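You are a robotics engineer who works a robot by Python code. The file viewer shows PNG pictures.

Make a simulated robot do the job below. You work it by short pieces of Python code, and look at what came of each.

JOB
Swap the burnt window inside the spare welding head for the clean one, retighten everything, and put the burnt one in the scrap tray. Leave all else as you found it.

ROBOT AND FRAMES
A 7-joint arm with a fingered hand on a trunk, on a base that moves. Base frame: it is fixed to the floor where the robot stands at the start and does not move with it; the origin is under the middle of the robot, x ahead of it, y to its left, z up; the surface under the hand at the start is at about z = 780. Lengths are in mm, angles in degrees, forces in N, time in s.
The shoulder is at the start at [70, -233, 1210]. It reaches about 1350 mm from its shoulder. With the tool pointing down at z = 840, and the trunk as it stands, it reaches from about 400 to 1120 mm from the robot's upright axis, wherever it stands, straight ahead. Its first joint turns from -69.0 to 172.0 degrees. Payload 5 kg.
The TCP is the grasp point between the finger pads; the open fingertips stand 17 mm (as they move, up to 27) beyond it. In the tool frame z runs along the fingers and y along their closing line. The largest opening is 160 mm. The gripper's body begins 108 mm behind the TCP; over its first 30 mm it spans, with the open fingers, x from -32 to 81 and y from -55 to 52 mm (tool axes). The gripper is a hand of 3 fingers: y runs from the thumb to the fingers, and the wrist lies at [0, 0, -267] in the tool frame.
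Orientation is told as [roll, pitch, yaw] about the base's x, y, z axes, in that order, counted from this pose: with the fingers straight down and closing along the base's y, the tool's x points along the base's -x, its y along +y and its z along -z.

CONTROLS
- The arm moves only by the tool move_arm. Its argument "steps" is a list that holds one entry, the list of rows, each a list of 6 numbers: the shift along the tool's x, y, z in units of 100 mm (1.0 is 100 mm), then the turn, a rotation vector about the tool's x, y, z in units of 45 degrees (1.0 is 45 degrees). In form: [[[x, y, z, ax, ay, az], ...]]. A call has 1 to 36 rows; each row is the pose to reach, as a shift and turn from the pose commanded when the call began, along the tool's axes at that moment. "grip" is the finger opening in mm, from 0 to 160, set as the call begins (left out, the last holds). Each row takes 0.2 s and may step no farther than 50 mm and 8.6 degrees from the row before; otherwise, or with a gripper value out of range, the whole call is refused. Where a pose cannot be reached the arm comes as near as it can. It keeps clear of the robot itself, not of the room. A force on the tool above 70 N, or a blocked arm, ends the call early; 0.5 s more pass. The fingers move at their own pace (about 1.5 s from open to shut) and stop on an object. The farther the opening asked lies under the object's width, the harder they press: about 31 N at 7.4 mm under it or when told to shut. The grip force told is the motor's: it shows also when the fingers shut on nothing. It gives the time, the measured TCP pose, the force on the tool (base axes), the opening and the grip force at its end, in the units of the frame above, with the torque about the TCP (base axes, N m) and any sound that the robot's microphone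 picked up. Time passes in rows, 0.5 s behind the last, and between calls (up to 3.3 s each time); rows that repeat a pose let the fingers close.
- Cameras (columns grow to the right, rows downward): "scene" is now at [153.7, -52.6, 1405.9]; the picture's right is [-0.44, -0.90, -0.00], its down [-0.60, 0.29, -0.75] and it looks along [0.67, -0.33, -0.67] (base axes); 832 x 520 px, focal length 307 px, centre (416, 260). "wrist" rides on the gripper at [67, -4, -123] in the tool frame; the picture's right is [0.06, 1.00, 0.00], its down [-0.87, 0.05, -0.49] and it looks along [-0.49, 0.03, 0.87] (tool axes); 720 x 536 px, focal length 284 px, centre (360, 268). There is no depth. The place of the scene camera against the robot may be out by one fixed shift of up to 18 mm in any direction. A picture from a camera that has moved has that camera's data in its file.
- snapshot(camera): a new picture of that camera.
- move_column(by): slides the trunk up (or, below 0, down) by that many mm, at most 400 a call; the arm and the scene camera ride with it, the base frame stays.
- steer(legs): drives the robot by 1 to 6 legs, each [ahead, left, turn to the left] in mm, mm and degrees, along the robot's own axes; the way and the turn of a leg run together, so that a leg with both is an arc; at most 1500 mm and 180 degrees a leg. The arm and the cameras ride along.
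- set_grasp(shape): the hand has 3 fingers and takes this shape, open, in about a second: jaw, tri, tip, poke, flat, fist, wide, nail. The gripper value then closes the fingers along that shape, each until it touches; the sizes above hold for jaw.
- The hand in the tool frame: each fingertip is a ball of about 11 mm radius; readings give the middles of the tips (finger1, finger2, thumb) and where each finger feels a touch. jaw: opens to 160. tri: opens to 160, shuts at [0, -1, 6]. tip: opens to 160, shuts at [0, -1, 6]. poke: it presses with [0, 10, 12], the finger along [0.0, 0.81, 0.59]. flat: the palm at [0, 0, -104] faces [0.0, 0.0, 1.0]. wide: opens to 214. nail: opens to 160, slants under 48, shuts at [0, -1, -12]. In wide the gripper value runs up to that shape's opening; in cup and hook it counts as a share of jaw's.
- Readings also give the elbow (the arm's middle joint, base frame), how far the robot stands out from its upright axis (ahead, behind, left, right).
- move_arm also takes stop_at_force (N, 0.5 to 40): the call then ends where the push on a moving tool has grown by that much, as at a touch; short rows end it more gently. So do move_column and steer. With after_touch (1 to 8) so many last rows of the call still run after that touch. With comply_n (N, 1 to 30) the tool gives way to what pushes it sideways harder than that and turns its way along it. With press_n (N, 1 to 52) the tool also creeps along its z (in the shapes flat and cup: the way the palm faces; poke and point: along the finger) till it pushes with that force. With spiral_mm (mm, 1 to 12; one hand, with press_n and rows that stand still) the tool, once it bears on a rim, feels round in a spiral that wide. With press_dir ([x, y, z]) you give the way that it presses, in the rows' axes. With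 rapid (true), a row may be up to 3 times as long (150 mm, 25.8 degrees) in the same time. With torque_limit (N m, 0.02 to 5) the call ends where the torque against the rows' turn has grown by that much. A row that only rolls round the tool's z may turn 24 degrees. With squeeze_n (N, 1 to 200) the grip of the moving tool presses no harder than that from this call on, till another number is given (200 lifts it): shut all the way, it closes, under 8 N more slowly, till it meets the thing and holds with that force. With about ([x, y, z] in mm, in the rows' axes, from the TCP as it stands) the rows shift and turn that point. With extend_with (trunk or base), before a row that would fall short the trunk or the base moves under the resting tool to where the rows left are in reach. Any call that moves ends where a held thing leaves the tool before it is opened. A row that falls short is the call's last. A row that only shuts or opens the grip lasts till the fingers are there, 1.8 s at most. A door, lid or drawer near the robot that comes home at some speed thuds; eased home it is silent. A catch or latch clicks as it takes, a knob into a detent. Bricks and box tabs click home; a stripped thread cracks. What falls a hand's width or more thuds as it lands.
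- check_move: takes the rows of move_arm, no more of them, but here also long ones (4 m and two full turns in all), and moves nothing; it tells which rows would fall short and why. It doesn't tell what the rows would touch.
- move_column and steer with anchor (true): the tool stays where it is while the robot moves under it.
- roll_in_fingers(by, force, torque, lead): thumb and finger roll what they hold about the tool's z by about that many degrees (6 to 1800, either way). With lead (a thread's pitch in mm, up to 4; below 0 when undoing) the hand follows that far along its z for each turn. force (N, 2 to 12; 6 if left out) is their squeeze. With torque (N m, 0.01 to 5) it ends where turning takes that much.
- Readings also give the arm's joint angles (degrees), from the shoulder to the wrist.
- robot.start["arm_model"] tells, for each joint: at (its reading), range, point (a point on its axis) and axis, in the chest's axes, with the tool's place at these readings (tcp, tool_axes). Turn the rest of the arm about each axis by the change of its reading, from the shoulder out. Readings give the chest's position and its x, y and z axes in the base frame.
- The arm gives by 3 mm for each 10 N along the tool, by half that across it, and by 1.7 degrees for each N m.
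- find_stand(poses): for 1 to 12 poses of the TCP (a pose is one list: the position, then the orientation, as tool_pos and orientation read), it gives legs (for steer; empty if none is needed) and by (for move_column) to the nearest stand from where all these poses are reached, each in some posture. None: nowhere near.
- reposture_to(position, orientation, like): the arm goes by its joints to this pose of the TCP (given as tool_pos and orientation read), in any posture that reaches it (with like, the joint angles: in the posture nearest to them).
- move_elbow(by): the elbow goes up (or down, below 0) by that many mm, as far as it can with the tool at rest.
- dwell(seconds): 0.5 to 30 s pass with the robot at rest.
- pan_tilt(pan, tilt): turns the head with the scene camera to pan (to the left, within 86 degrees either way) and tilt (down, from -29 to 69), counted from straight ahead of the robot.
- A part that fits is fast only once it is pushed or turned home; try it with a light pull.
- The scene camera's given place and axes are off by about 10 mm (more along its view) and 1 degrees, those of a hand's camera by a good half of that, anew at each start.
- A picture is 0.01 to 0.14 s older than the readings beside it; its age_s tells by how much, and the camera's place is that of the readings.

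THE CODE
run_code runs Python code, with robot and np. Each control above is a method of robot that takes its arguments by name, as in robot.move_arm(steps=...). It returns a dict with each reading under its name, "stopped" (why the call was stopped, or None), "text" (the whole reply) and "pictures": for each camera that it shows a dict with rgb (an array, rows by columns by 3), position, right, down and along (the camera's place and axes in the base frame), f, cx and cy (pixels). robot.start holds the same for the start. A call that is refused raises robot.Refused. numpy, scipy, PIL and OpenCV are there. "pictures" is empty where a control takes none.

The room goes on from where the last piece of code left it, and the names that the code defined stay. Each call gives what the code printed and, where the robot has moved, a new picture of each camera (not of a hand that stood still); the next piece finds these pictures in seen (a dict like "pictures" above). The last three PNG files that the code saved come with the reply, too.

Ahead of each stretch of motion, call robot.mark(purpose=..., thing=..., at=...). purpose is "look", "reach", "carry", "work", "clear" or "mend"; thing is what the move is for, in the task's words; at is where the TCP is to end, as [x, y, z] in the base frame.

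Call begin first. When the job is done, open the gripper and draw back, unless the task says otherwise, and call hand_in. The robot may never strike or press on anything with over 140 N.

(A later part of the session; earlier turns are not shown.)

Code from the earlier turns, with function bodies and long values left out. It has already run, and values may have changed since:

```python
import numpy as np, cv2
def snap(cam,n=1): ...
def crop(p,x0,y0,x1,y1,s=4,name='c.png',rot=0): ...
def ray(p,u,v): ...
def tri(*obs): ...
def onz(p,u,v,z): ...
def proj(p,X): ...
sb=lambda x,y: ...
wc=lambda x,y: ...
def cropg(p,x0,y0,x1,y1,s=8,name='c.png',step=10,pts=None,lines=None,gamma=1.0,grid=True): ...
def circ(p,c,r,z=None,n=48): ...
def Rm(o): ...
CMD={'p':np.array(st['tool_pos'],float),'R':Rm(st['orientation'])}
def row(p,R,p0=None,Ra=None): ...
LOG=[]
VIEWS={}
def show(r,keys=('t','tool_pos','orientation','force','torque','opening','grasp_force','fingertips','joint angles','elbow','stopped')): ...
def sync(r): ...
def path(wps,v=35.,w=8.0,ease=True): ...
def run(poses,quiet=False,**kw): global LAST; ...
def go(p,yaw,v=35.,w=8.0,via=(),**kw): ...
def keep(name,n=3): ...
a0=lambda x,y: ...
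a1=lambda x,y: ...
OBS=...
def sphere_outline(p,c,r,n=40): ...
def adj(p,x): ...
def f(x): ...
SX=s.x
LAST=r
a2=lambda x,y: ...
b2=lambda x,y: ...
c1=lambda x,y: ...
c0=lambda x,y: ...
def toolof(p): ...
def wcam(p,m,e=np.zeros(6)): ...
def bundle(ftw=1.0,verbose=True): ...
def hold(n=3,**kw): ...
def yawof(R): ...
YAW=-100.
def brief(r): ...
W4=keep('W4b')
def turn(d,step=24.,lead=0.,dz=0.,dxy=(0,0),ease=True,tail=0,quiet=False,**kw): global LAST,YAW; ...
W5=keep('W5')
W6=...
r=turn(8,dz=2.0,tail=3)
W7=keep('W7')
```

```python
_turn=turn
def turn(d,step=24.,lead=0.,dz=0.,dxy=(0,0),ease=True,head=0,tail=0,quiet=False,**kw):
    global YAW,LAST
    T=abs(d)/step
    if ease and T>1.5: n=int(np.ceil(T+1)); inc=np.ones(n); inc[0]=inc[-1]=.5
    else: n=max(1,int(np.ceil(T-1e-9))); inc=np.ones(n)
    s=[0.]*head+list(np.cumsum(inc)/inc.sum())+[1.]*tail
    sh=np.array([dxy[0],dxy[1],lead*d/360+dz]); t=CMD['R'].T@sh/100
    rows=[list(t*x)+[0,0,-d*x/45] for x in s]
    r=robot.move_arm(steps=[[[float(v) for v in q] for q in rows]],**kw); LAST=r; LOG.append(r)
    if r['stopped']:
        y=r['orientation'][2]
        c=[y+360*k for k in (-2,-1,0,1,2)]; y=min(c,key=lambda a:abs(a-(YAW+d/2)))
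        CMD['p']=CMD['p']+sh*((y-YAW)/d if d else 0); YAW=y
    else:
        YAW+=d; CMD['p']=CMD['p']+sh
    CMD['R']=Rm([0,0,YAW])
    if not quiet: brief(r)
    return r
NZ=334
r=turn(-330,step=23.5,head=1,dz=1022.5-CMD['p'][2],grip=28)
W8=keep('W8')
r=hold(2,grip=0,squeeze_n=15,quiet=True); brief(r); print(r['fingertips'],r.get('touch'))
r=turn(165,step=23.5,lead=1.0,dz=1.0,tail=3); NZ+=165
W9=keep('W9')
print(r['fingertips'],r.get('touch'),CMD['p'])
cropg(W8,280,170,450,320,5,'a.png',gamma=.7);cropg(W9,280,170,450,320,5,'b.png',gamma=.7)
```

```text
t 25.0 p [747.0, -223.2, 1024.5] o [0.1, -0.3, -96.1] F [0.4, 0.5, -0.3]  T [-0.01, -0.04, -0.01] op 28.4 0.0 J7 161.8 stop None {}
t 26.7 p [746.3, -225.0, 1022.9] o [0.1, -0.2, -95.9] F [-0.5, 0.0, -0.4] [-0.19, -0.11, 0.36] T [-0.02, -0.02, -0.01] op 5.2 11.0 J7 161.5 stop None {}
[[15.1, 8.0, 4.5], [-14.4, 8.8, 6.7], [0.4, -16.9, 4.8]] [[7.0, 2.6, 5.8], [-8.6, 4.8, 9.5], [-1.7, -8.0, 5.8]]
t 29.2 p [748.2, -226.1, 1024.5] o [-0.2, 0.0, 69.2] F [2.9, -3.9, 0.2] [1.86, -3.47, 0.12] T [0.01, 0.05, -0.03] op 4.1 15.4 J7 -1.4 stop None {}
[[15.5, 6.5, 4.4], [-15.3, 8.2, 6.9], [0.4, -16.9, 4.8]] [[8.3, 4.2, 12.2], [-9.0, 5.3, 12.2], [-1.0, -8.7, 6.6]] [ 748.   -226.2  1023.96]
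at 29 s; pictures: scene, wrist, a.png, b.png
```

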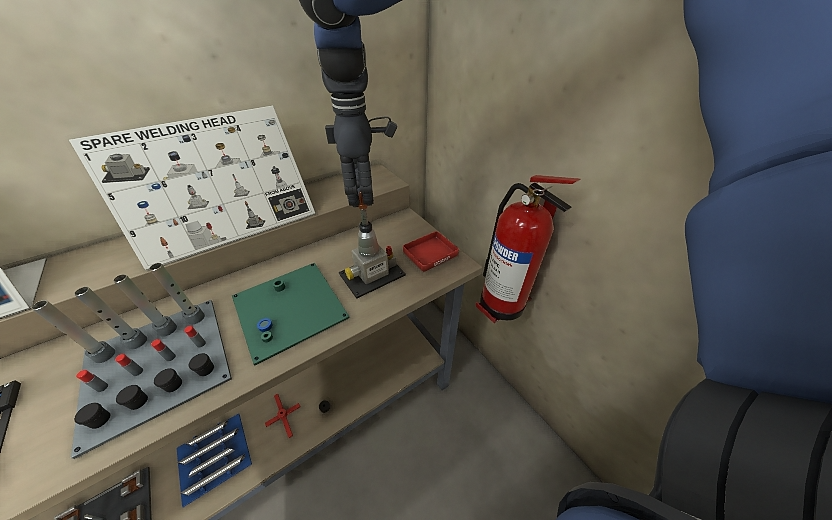

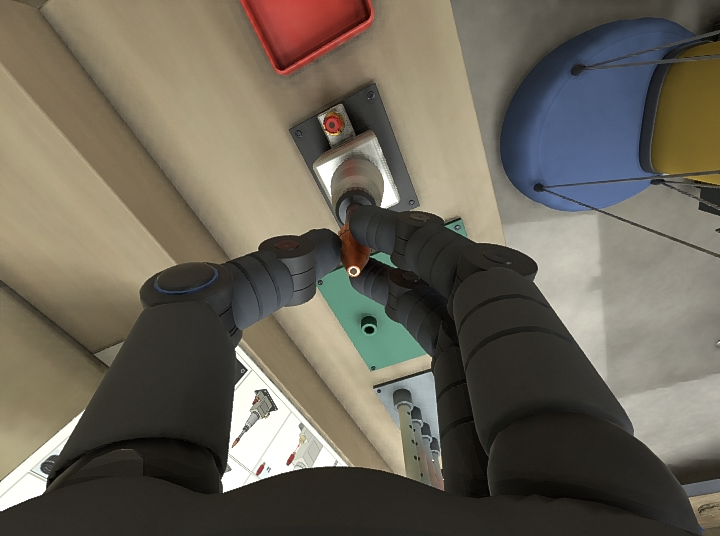

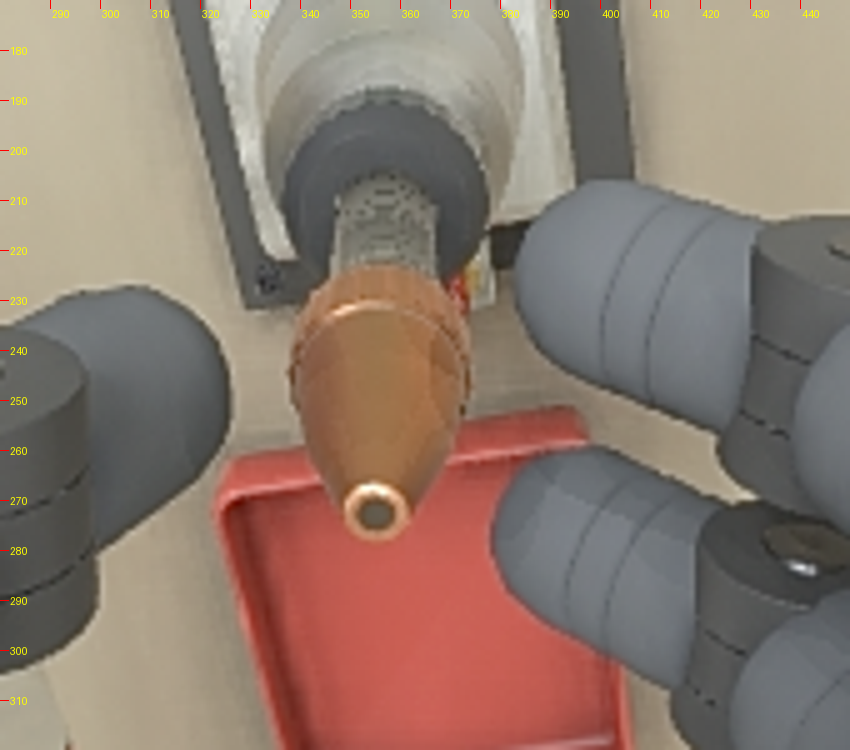

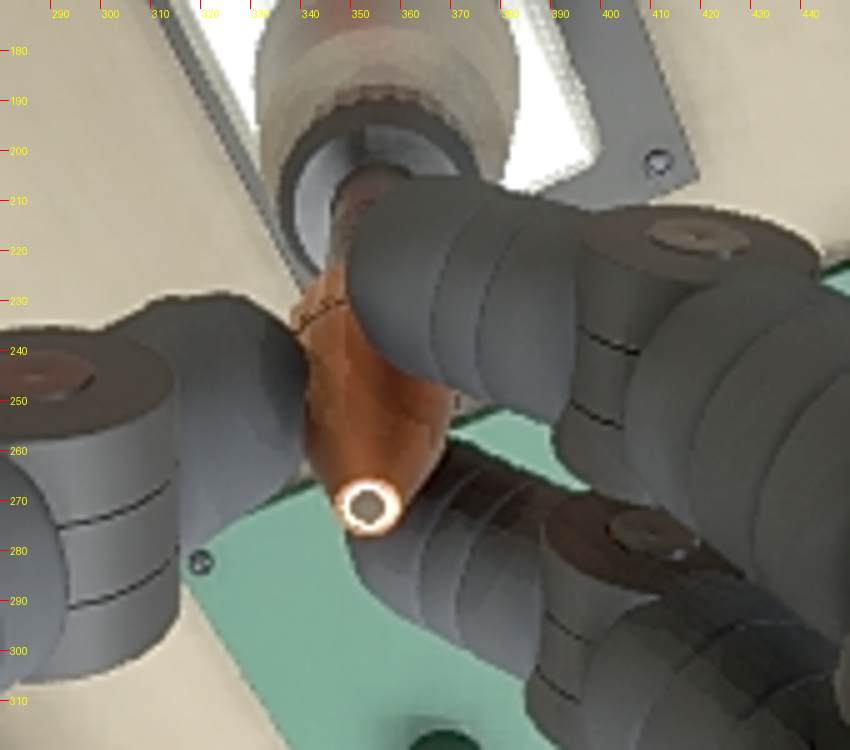

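```python
r=turn(163,step=23.5,lead=1.5,dz=2.0,tail=3); NZ+=163
W10=keep('W10')
print(r['fingertips'],r.get('touch'),CMD['p'],toolof(W9)[0],toolof(W10)[0])
cropg(W10,280,170,450,320,5,'a.png',gamma=.7)
```

```text
t 31.6 p [746.7, -223.8, 1026.9] o [0.2, -0.3, -127.8] F [1.2, -0.8, -1.0] [0.64, -0.59, -0.77] T [-0.06, -0.03, -0.01] op 3.3 10.6 J7 -161.8 stop None {'heard': 'pop'}
[[15.8, 8.1, 5.2], [-15.2, 9.3, 7.4], [-0.3, -15.5, 5.7]] [[8.3, 4.6, 12.2], [-9.0, 6.7, 11.9], [-0.7, -7.0, 6.0]] [ 748.   -226.2  1026.64] [ 749.22 -223.8  1023.94] [ 747.23 -221.52 1027.51]
at 32 s; pictures: scene, wrist, a.png
```

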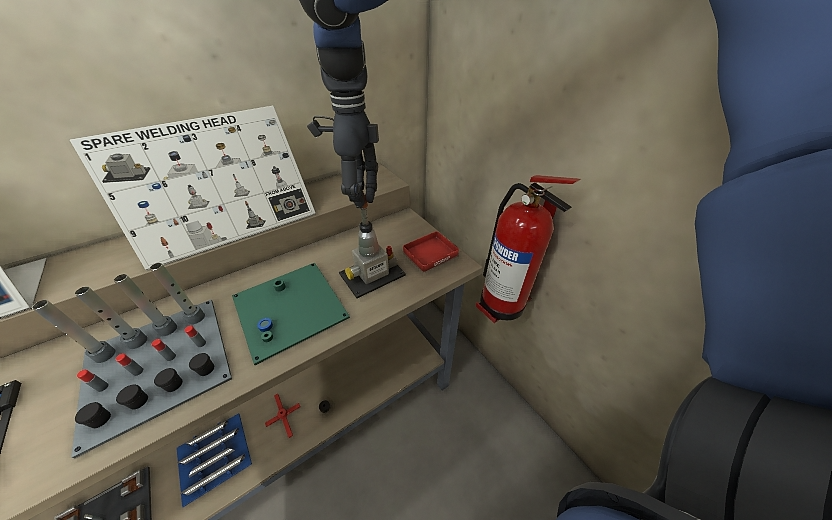

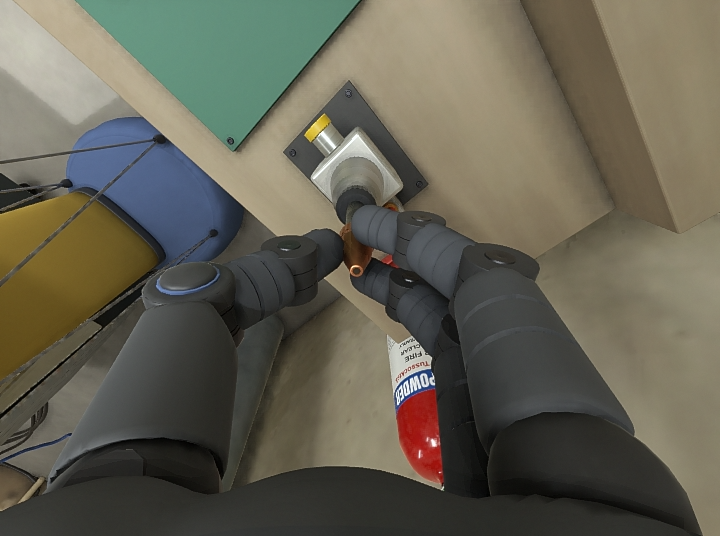

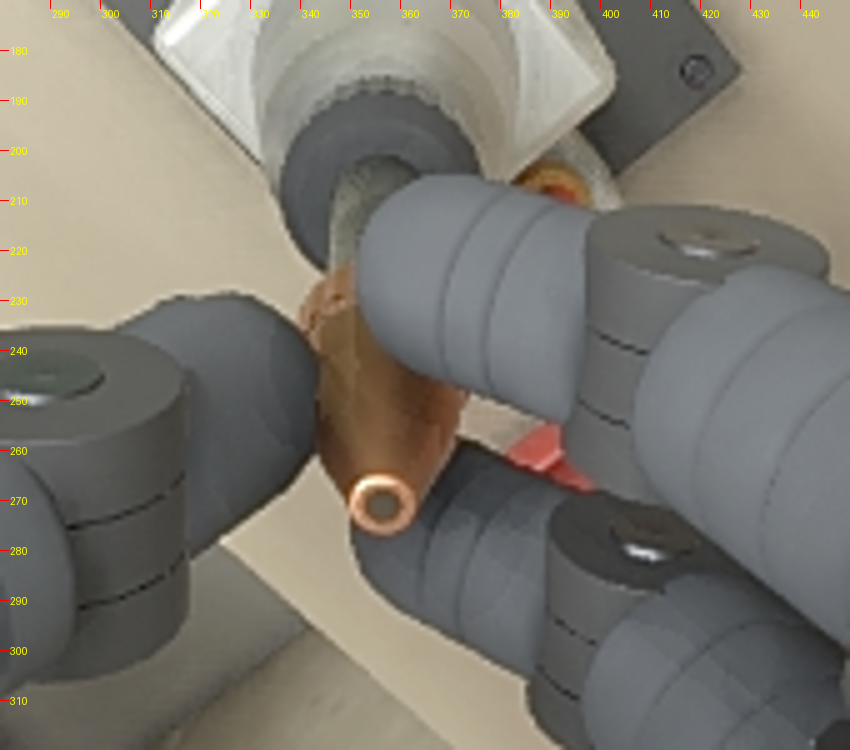

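```python
def mv(p,yaw=None,via=(),v=35.,w=8.3,tail=0,head=0,quiet=False,smooth=0,**kw):
    """polyline in (x,y,z,yaw) with the tool pointing down; yaw is unwrapped"""
    global YAW,LAST
    yaw=YAW if yaw is None else yaw
    Q=np.array([list(CMD['p'])+[YAW]]+[list(q)+[y] for q,y in via]+[list(p)+[yaw]],float)
    L=[max(np.linalg.norm(Q[i+1,:3]-Q[i,:3])/v,abs(Q[i+1,3]-Q[i,3])/w,1e-6) for i in range(len(Q)-1)]
    S=np.r_[0,np.cumsum(L)];T=S[-1]
    if T>1.5: n=int(np.ceil(T+1)); inc=np.ones(n); inc[0]=inc[-1]=.5
    else: n=max(1,int(np.ceil(T))); inc=np.ones(n)
    s=np.cumsum(inc)/inc.sum()*T
    P=np.array([[np.interp(x,S,Q[:,k]) for k in range(4)] for x in np.r_[0,s]])
    for i in range(smooth): P[1:-1]=(P[:-2]+2*P[1:-1]+P[2:])/4
    P=[Q[0]]*head+list(P[1:])+[Q[-1]]*tail
    rows=[[float(a) for a in list(CMD['R'].T@(q[:3]-CMD['p'])/100)+[0,0,-(q[3]-YAW)/45]] for q in P]
    r=robot.move_arm(steps=[rows],**kw); LAST=r; LOG.append(r)
    if r['stopped'] or 'press_n' in kw:
        y=r['orientation'][2]; y=min([y+360*k for k in (-2,-1,0,1,2)],key=lambda a:abs(a-(YAW+yaw)/2))
        YAW=y if abs(yaw-YAW)>1e-6 else YAW
        if np.linalg.norm(Q[-1,:2]-Q[0,:2])<1e-6: CMD['p']=np.array([Q[0,0],Q[0,1],r['tool_pos'][2]])
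        else: CMD['p']=np.array(r['tool_pos'])-OFF
    else: YAW=yaw; CMD['p']=Q[-1,:3].copy()
    CMD['R']=Rm([0,0,YAW])
    if not quiet: brief(r)
    return r
OFF=np.array([-0.5,2.5,0.2])
NOZ_OFF=(CMD['p'].copy(),YAW)
robot.mark(purpose='carry',thing='copper nozzle to the mat',at=[668,-80,808])
r=mv(CMD['p']+[0,0,16],v=4,stop_at_force=5)
W11=keep('W11'); cropg(W11,280,170,450,320,5,'a.png',gamma=.7)
if not r['stopped']:
    r=mv([668,-82,824],75,via=[([745,-220,1056],222),([680,-100,1010],160),([668,-82,930],125)],smooth=2,v=30)
    W12=keep('W12'); cropg(W12,280,170,450,320,5,'b.png',gamma=.7); print(r['fingertips'],r.get('touch'),r['elbow'],r['joint angles'])
```

```text
t 33.0 p [747.3, -223.5, 1043.5] o [0.2, -0.3, -128.0] F [0.9, 0.6, -2.3]  T [-0.02, -0.1, 0.03] op 2.9 15.0 J7 -164.1 stop None {}
t 34.8 p [709.7, -152.0, 1032.2] o [0.1, 0.1, -171.7] F [-0.2, 1.0, 0.1]  T [-0.02, -0.02, 0.01] op 0.7 15.3 J7 -111.9 stop stopped in row 8: the held thing left the tool; the commanded pose is now the measured one {'heard': 'thud, thud, thud'}
[[15.5, 3.2, 2.9], [-14.5, 2.1, 3.8], [0.3, -8.5, 1.1]] None [466.9, -493.4, 1513.0] [129.7, 30.8, -122.8, 111.8, -68.1, 26.8, -111.9]
at 35 s; pictures: scene, wrist, a.png, b.png
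```

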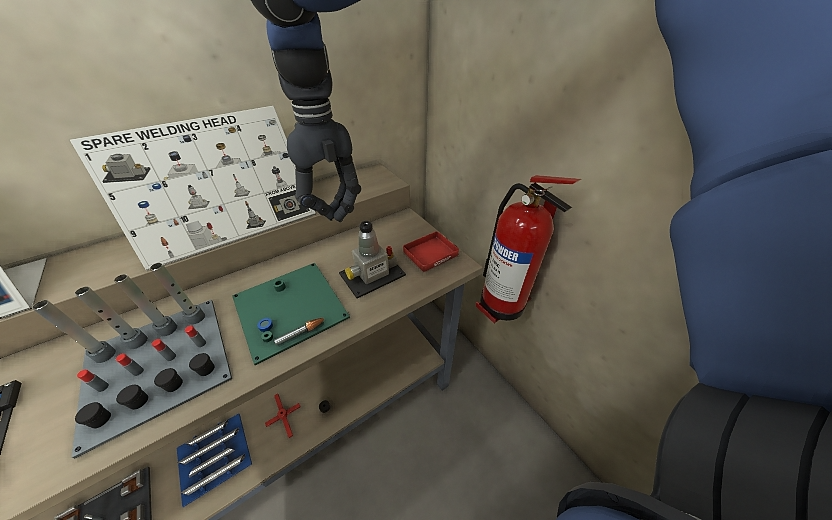

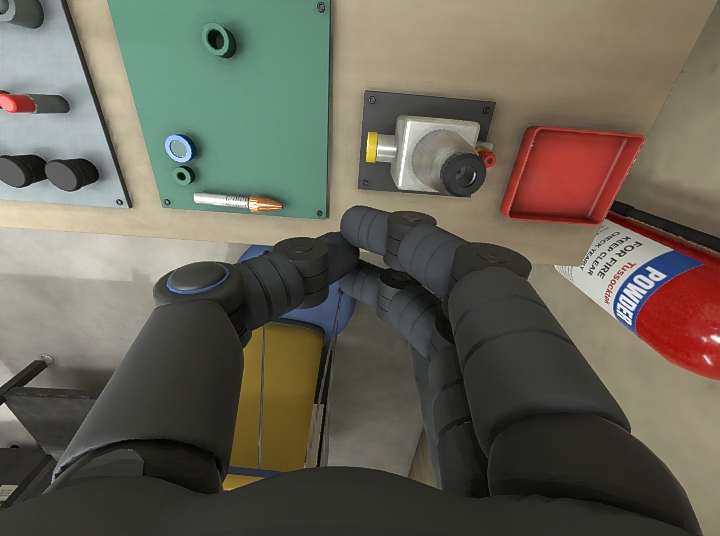

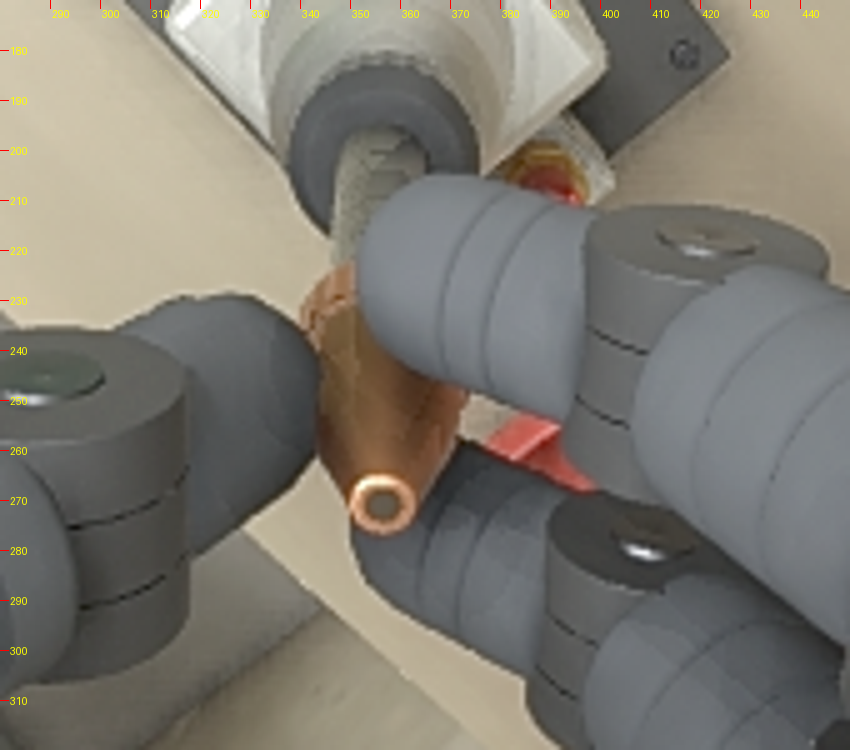

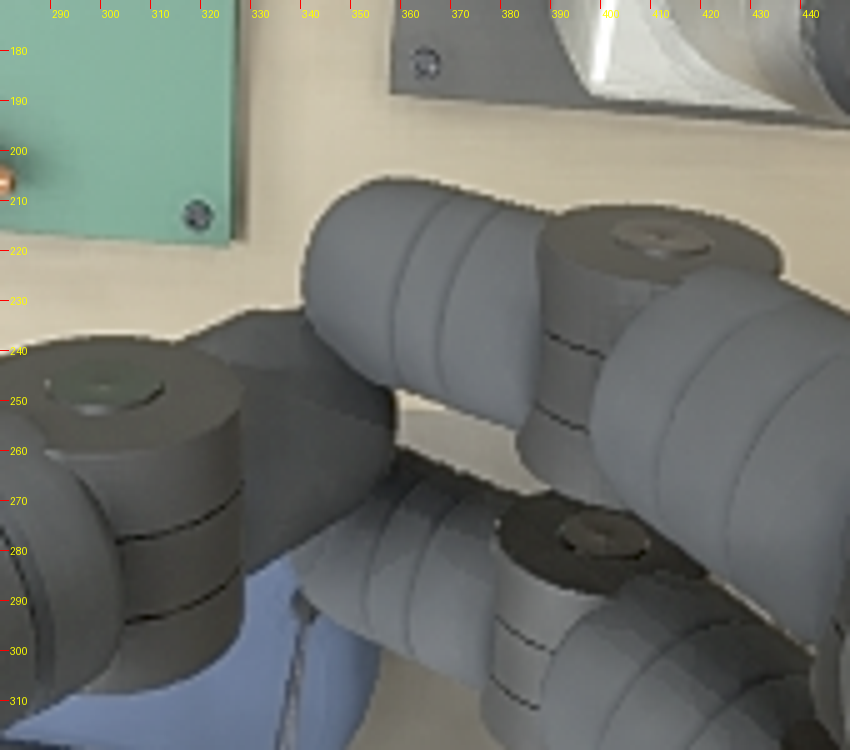

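```python
print(LAST['text'])
Wa=keep('W13',1); Wb=keep('W13',3); S3=adj(snap('scene',3),SX)
print(np.abs(Wa['rgb'].astype(int)-W12['rgb'])[180:225,180:300].max(),np.abs(Wb['rgb'].astype(int)-Wa['rgb'])[180:225,180:300].max())
cropg(Wb,150,120,340,230,7,'a.png')
cropg(Wb,350,85,510,210,8,'b.png',gamma=.6)
cropg(S3,240,210,410,370,7,'c.png',gamma=.8)
```

```text
t: 34.8
tool_pos: [709.7, -152.0, 1032.2]
orientation: [0.1, 0.1, -171.7]
force: [-0.2, 1.0, 0.1]
torque: [-0.02, -0.02, 0.01]
opening: 0.7
grasp_force: 15.3
shape: tri
fingertips: [[15.5, 3.2, 2.9], [-14.5, 2.1, 3.8], [0.3, -8.5, 1.1]]
joint angles: [129.7, 30.8, -122.8, 111.8, -68.1, 26.8, -111.9]
elbow: [466.9, -493.4, 1513.0]
joints allow a turn about the tool's z of: [280.0, -60.0]
trunk travel left (down, up): [-600.0, 340.0]
robot x, y, heading: [-2.8, -1.7, -0.1]
stands out: [798.0, 280.0, 280.0, 593.0]
chest position: [5.4, -4.4, 1208.7]
chest axes: [[1.0, 0.0001, -0.0041], [-0.0001, 1.0, 0.0037], [0.0041, -0.0037, 1.0]]
head pan, tilt: [-26.0, 41.4]
heard: thud, thud, thud
stopped in row 8: the held thing left the tool; the commanded pose is now the measured one
41 10
at 35 s; pictures: a.png, b.png, c.png
```

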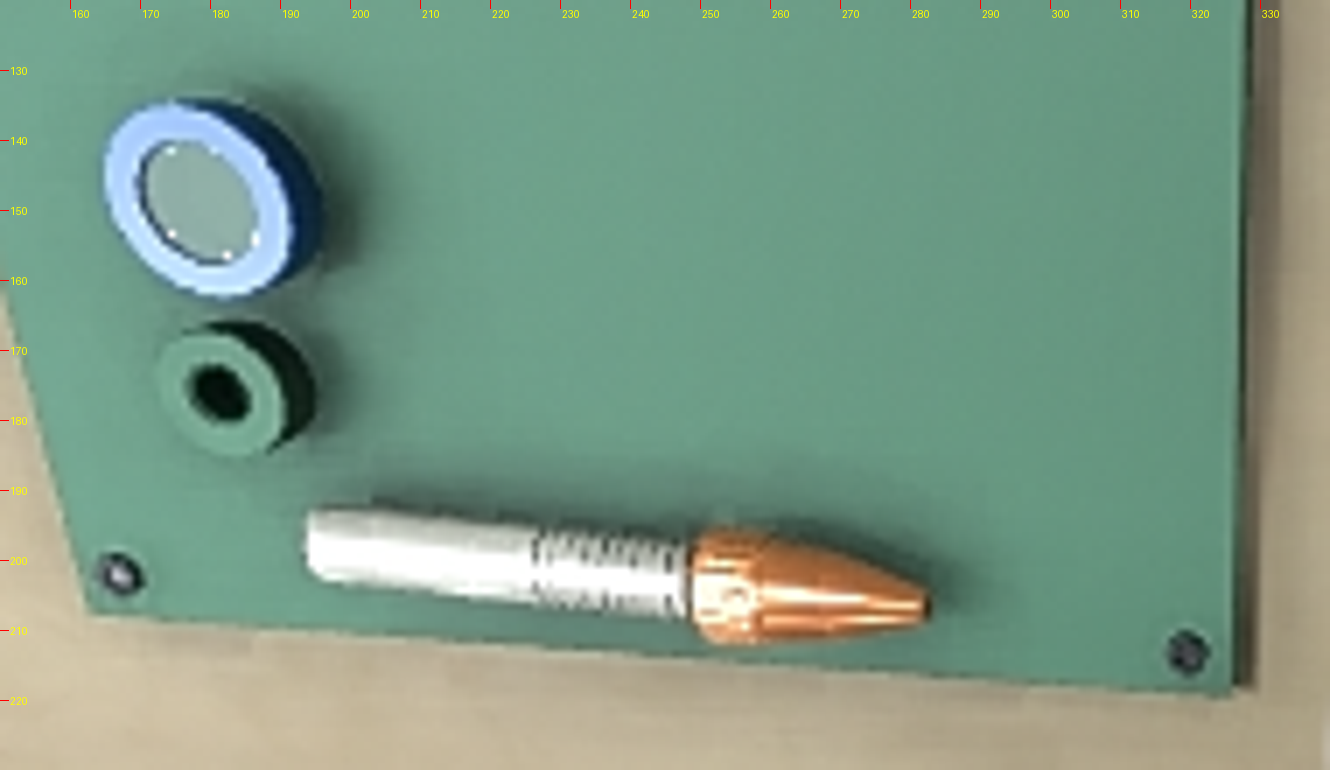

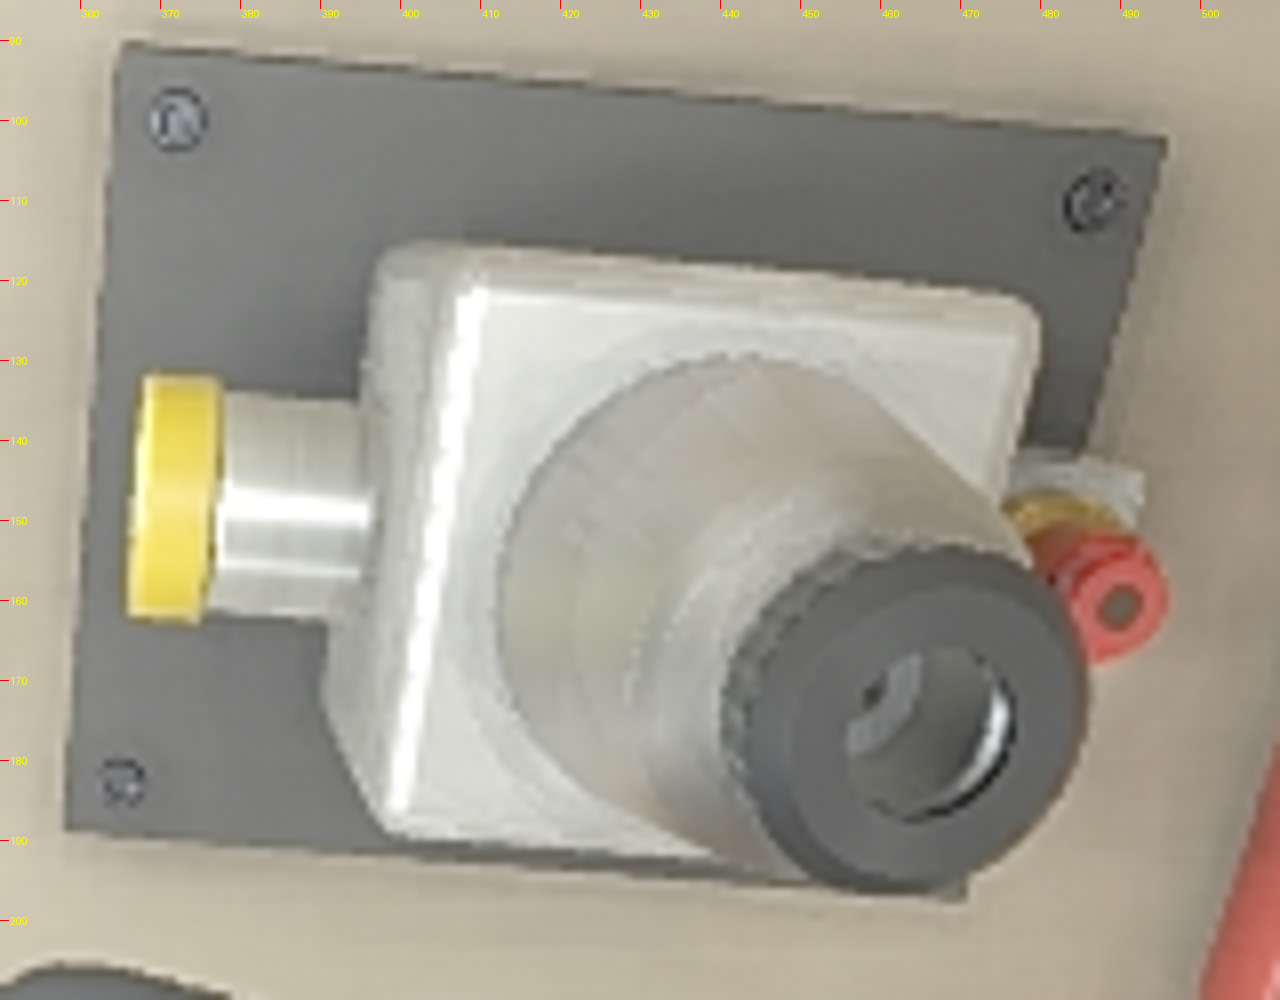

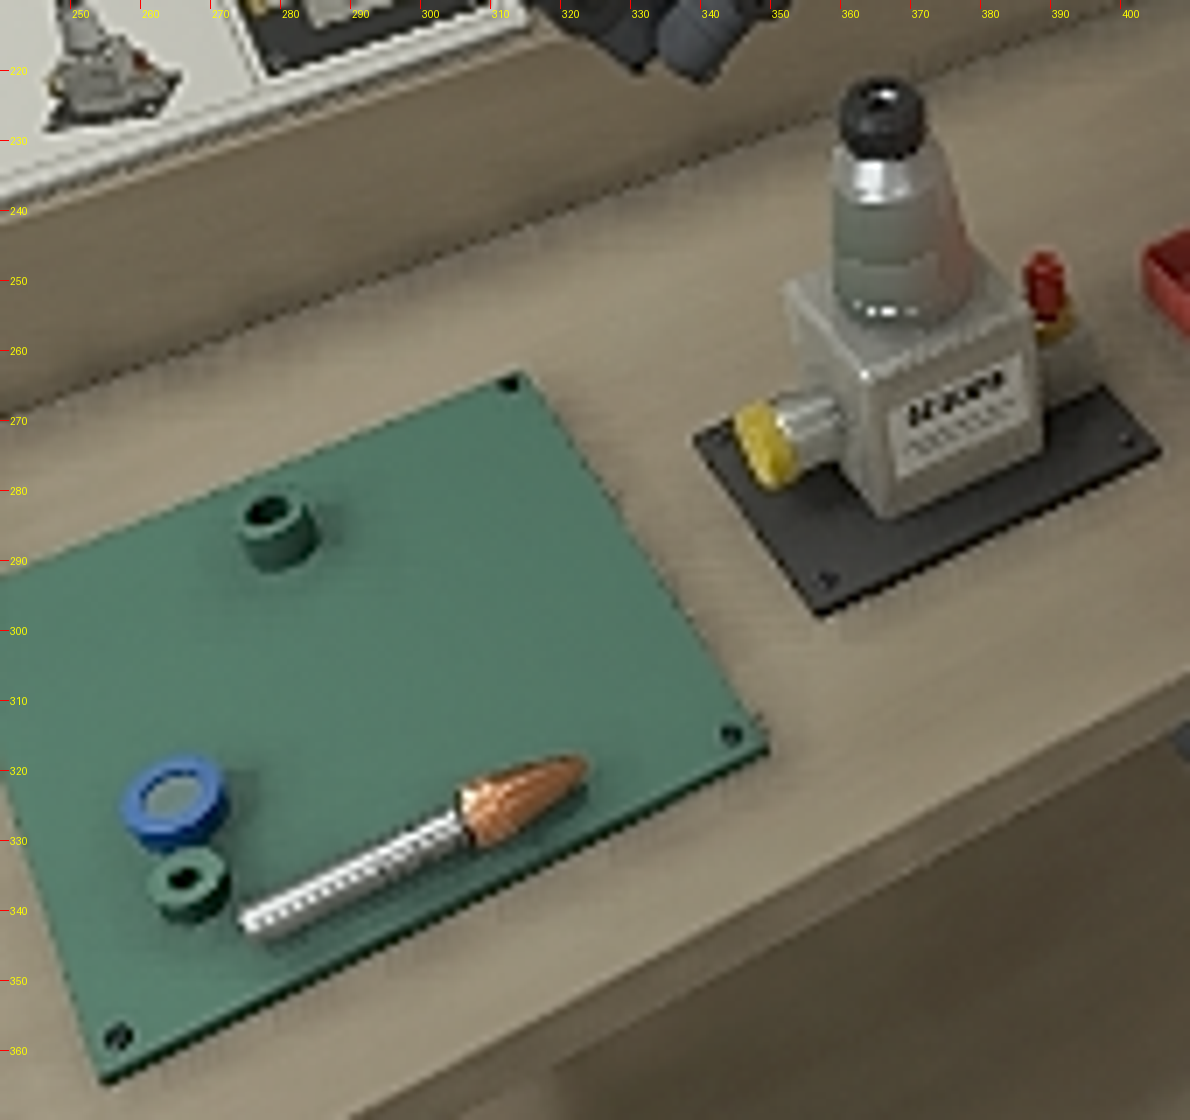

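```python
b13=lambda x,y:(350+x/8,85+y/8); a13=lambda x,y:(150+x/7,120+y/7)
for k,uv in {'plFL':b13(177,119),'plNL':b13(123,781),'plcFL':b13(122,42),'plcNL':b13(65,829),'plcNR':b13(966,900),'matNL':a13(120,574),'matNR':a13(1188,652),'matcNR':a13(1232,697)}.items(): OBS[k]['W13']=uv
OBS['win']={'W0':(420+543/8,140+352/8),'W13':a13(199,199)}
OBS['sockS']={'W0':(420+591/8,140+167/8),'W13':a13(219,392)}
MNT,D,E=bundle(1)
C13=wcam(VIEWS['W13'],MNT,E['W13'])
AX=np.array([748.5,-222.8])
prof=[(954,6.8),(954,12),(951,14.5),(941,14.5),(929,20),(901,24.5),(877,24.5)]
cropg(C13,390,110,510,210,10,'a.png',gamma=.7,lines=[circ(C13,AX,r,z) for z,r in prof])
print('tube end',onz(C13,*a13(306,543),793.2),'nozzle base',onz(C13,*a13(692,584),796.5),'tip',onz(C13,*a13(930,606),798))
w=D['win']
cropg(C13,150,120,220,195,14,'b.png',gamma=.7,lines=[circ(C13,w,16,w[2]),circ(C13,w,16,786.5)])
```

```text
cost 11.532390346032535 137 mount [-0.9   4.56 -5.78  0.22  0.05  0.43] [0.86 0.72 2.66 0.09 0.12 0.36] ft [2.09 1.7 ]
W0 [-0.05 -0.45  0.04 -0.01  0.   -0.05]
W1 [ 0.19  0.38  0.16  0.02 -0.01 -0.04]
W13 [-0.07  0.07 -0.13  0.03  0.    0.02]
W2 [-0.07 -0.02 -0.07 -0.01 -0.    0.05]
plNL [ 695.46 -163.74  790.51] [0.53 0.51 3.61]
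plNR [ 711.21 -293.74  790.54] [0.89 1.   3.61]
plFL [ 785.84 -152.46  790.47] [0.71 0.69 3.61]
tip [ 748.61 -223.04 1036.56] [0.6  0.64 2.66]
plcNL [ 685.44 -156.22  786.46] [0.57 0.54 3.65]
plcFL [ 793.64 -142.73  786.52] [0.78 0.74 3.66]
plcNR [ 703.63 -303.88  786.53] [0.95 1.1  3.65]
matNR [ 643.7  -111.87  789.88] [0.8  0.8  3.59]
matFR [853.04 -85.74 789.9 ] [1.29 1.19 3.61]
matcNR [ 636.3  -121.33  788.01] [0.83 0.79 3.68]
matcFR [862.58 -92.89 788.01] [1.36 1.22 3.7 ]
matNL [619.05  87.38 789.87] [1.81 2.06 3.6 ]
win [692.93  59.67 800.77] [1.55 1.83 3.69]
sockS [660.59  60.17 799.52] [1.58 1.85 3.7 ]
tube end [633.49  50.74 793.2 ] nozzle base [641.03 -20.54 796.5 ] tip [646.12 -64.4  798.  ]
at 35 s; pictures: a.png, b.png
```

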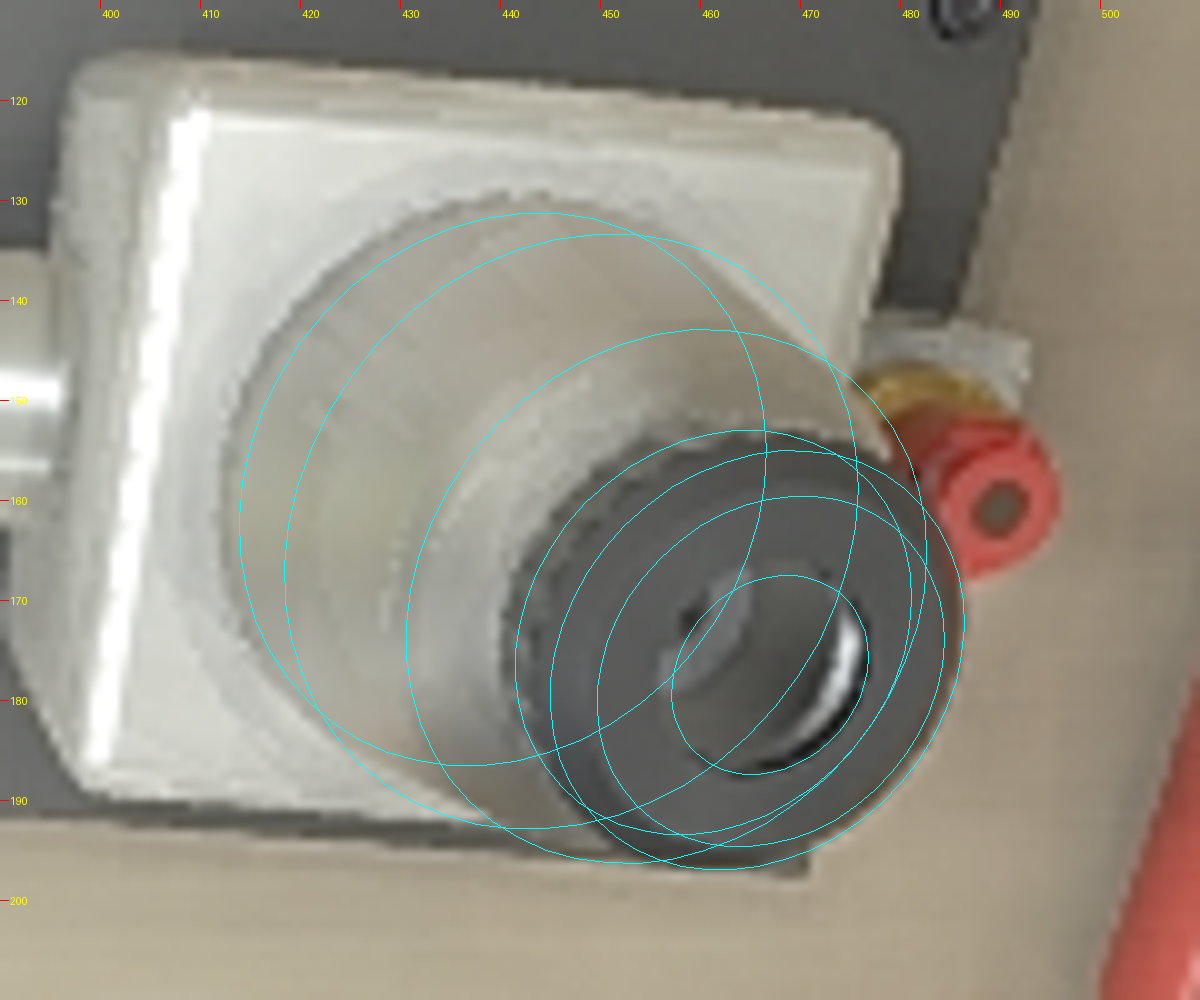

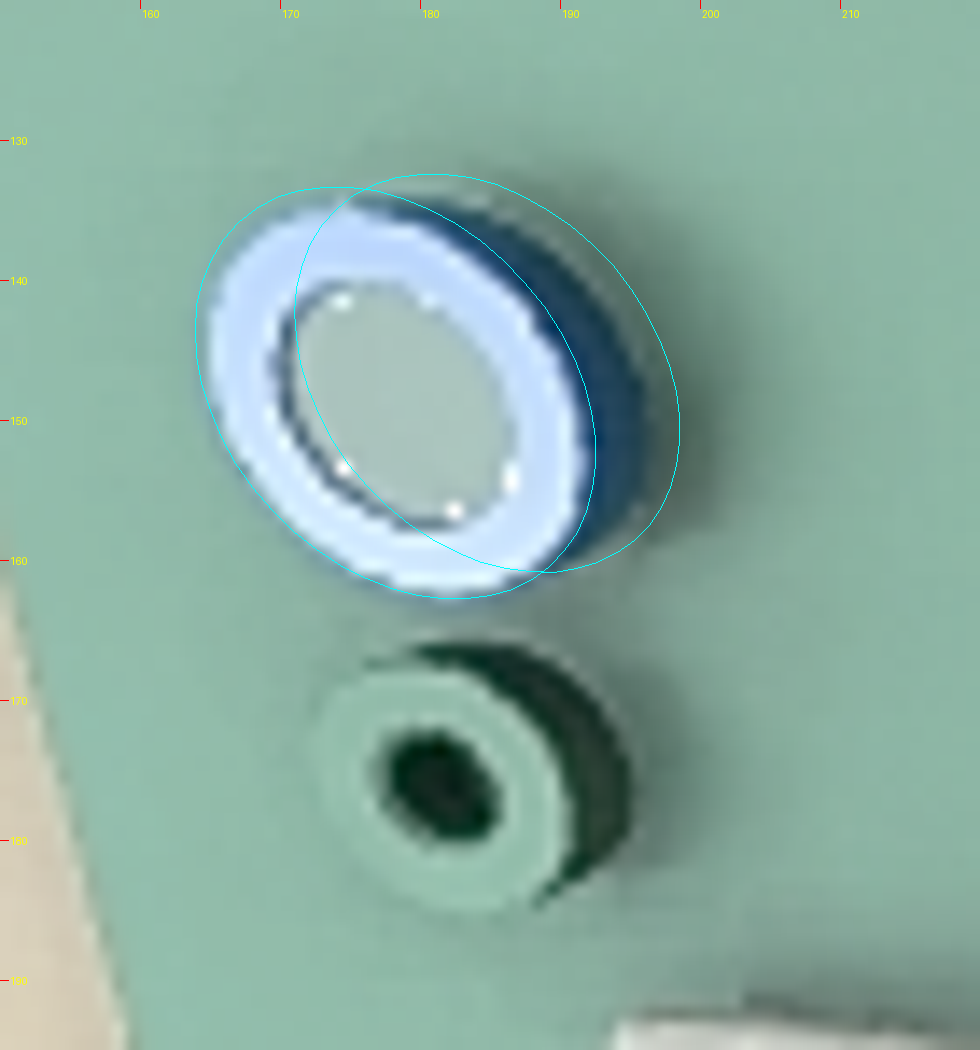

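```python
print(CMD['p'],YAW,toolof(VIEWS['W13'])[0])
CMD['p']=(toolof(VIEWS['W13'])[0]+np.array(LAST['tool_pos']))/2-OFF
robot.mark(purpose='reach',thing='cone of the welding head',at=[748,-223,896])
try:
    r=mv([748.4,-226.2,896],-96,via=[([748.4,-226.2,1000],20)],v=16,w=22,grip=76,smooth=1)
except robot.Refused as e: print('refused',e)
else:
    W14=keep('W14'); C=wcam(W14,MNT); print(C['tp'],r['fingertips'],r['elbow'])
    prof=[(953,6.8),(950,14.5),(927,20),(896,24.5),(872,24.5)]
    cropg(C,270,170,450,420,5,'a.png',gamma=.7,lines=[circ(C,AX,r_,z) for z,r_ in prof])
```

```text
[ 710.2 -154.5 1032. ] 188.3 [ 709.94 -149.87 1031.02]
refused row 1 steps farther than a row can; nothing moved
at 35 s; pictures: scene, wrist
```

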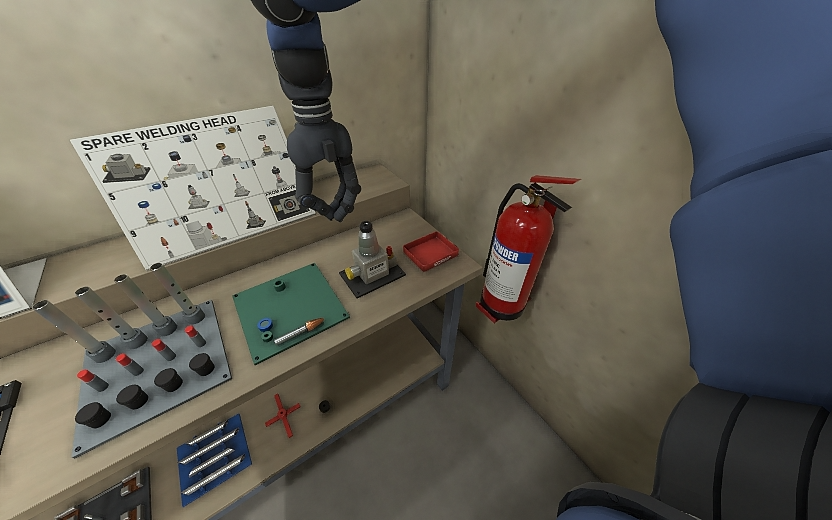

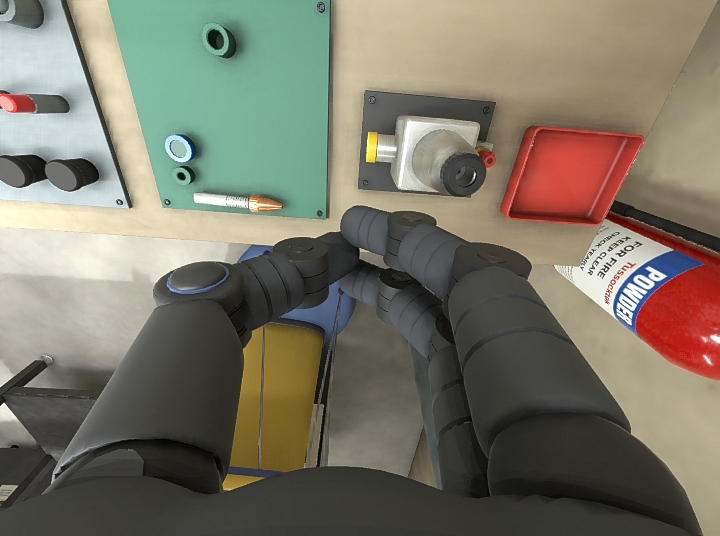

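```python
def seg(a,b,v=30.,w=8.3,e0=False,e1=False):
    a=np.array(a,float);b=np.array(b,float)
    if np.linalg.norm(b[:3]-a[:3])<1e-9: w=23.5
    T=max(np.linalg.norm(b[:3]-a[:3])/v,abs(b[3]-a[3])/w)
    n=max(1,int(np.ceil(T+.5*e0+.5*e1-1e-9))); inc=np.ones(n)
    if n>1 and e0: inc[0]=.5
    if n>1 and e1: inc[-1]=.5
    return [a+(b-a)*x for x in np.cumsum(inc)/inc.sum()]
def cur(): return np.r_[CMD['p'],YAW]
def ex(P,quiet=False,**kw):
    global YAW,LAST
    rows=[[float(a) for a in list(CMD['R'].T@(q[:3]-CMD['p'])/100)+[0,0,-(q[3]-YAW)/45]] for q in P]
    r=robot.move_arm(steps=[rows],**kw); LAST=r; LOG.append(r); q=P[-1]
    if r['stopped'] or 'press_n' in kw:
        y=r['orientation'][2]; y=min([y+360*k for k in (-2,-1,0,1,2)],key=lambda a:abs(a-(YAW+q[3])/2))
        YAW=y if abs(q[3]-YAW)>1e-6 else YAW
        if np.linalg.norm(q[:2]-CMD['p'][:2])<1e-6: CMD['p']=np.array([q[0],q[1],r['tool_pos'][2]])
        else: CMD['p']=np.array(r['tool_pos'])-OFF
    else: YAW=q[3]; CMD['p']=q[:3].copy()
    CMD['R']=Rm([0,0,YAW])
    if not quiet: brief(r)
    return r
A=[748.4,-226.2,1000,140];B=[748.4,-226.2,1000,-46];Cc=[748.4,-226.2,896,-96]
r=ex(seg(cur(),A,e0=True)+seg(A,B)+seg(B,Cc,v=18,e1=True),grip=76)
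W14=keep('W14'); C=wcam(W14,MNT); print(C['tp'],r['fingertips'],r['elbow'])
prof=[(953,6.8),(950,14.5),(927,20),(896,24.5),(872,24.5)]
cropg(C,270,170,450,420,5,'a.png',gamma=.7,lines=[circ(C,AX,r_,z) for z,r_ in prof])
```

```text
t 40.0 p [748.4, -226.2, 896.5] o [-0.1, -0.2, -96.0] F [-0.2, 0.5, -0.5]  T [0.01, 0.04, 0.01] op 76.0 0.1 J7 162.6 stop None {}
[ 748.57 -223.72  896.03] [[14.8, 48.9, 7.0], [-15.3, 47.8, 5.6], [0.1, -49.9, 5.1]] [501.3, -550.3, 1385.0]
at 40 s; pictures: scene, wrist, a.png
```

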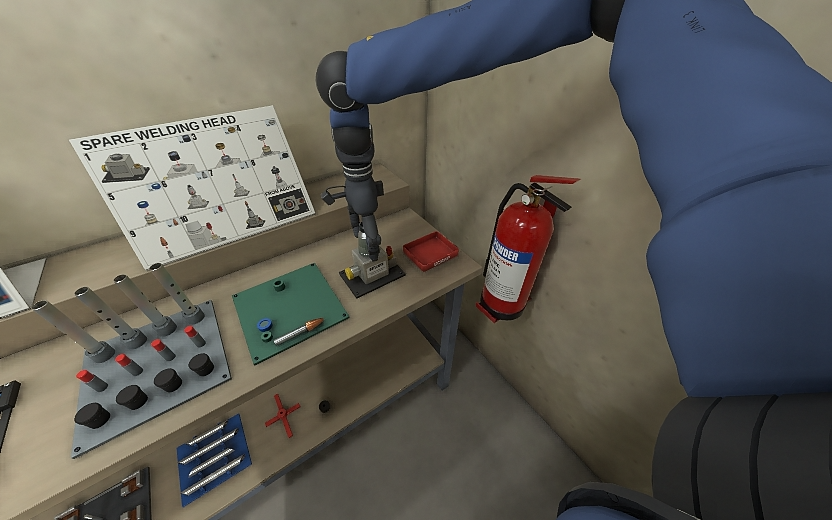

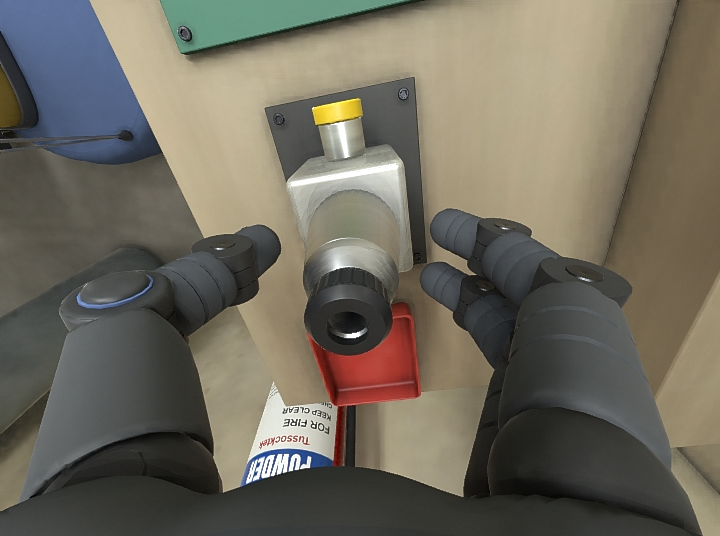

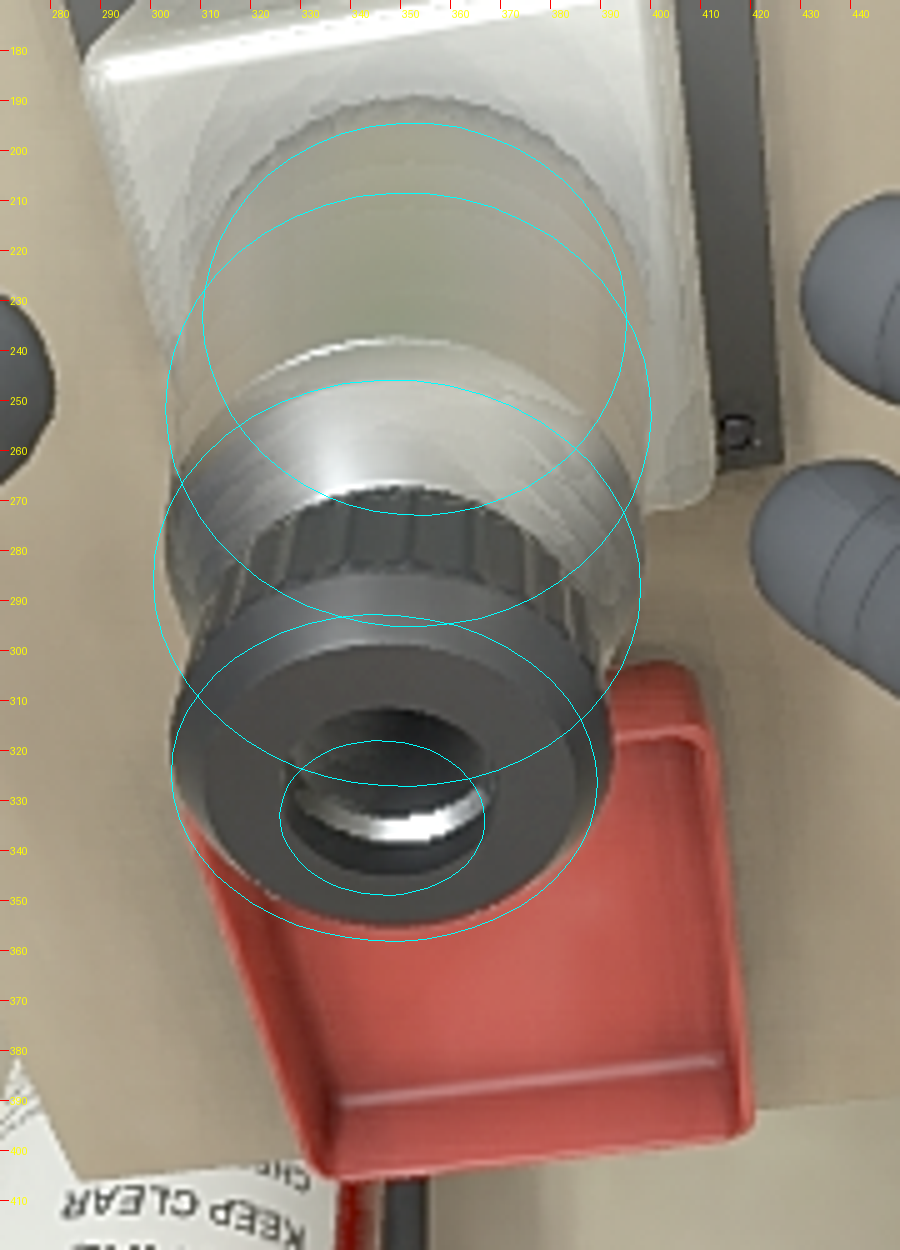

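```python
q=np.array([748.8,-225.6,893,-96.])
r=ex([q]*5,grip=0,squeeze_n=30); print(r['fingertips'],r.get('touch'))
W15=keep('W15')
robot.mark(purpose='work',thing='cone: unscrew',at=[748,-223,893])
CN=0
if np.hypot(*r['mean force'][:2])<15:
    for d in (4,5,6):
        r=turn(d,step=3); CN+=d
        if abs(r['torque'][2])>1.0: break
print(r['fingertips'],r.get('touch'))
W16=keep('W16')
cropg(W15,250,170,450,370,4,'a.png',gamma=.7);cropg(W16,250,170,450,370,4,'b.png',gamma=.7)
```

```text
t 41.4 p [747.9, -225.5, 893.9] o [-0.1, -0.3, -95.8] F [-0.5, 0.2, 0.0] [-0.25, 0.09, -0.11] T [0.01, 0.02, 0.04] op 43.1 0.1 J7 162.5 stop None {}
[[15.4, 31.0, 5.8], [-14.9, 30.1, 6.3], [0.2, -34.8, 4.9]] [None, None, [0.1, -23.4, 6.3]]
t 42.2 p [748.0, -224.9, 892.9] o [0.1, -0.2, -92.6] F [-1.5, -0.8, 0.4]  T [0.03, 0.03, -0.37] op 39.7 30.4 J7 159.4 stop None {}
t 43.2 p [748.2, -224.9, 893.0] o [0.1, -0.2, -87.5] F [-1.7, 0.3, -0.7]  T [-0.02, -0.07, -0.31] op 39.0 30.2 J7 154.4 stop None {}
t 43.9 p [748.2, -224.8, 893.0] o [0.1, 0.0, -81.9] F [-3.0, -2.8, 1.8]  T [-0.02, 0.02, -0.3] op 39.2 30.1 J7 148.8 stop None {}
[[14.7, 28.2, 5.1], [-15.1, 26.7, 6.3], [-0.1, -33.3, 4.2]] [[12.7, 21.7, 6.8], [-10.6, 21.3, 7.3], [-1.4, -23.5, 4.3]]
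at 44 s; pictures: scene, wrist, a.png, b.png
```

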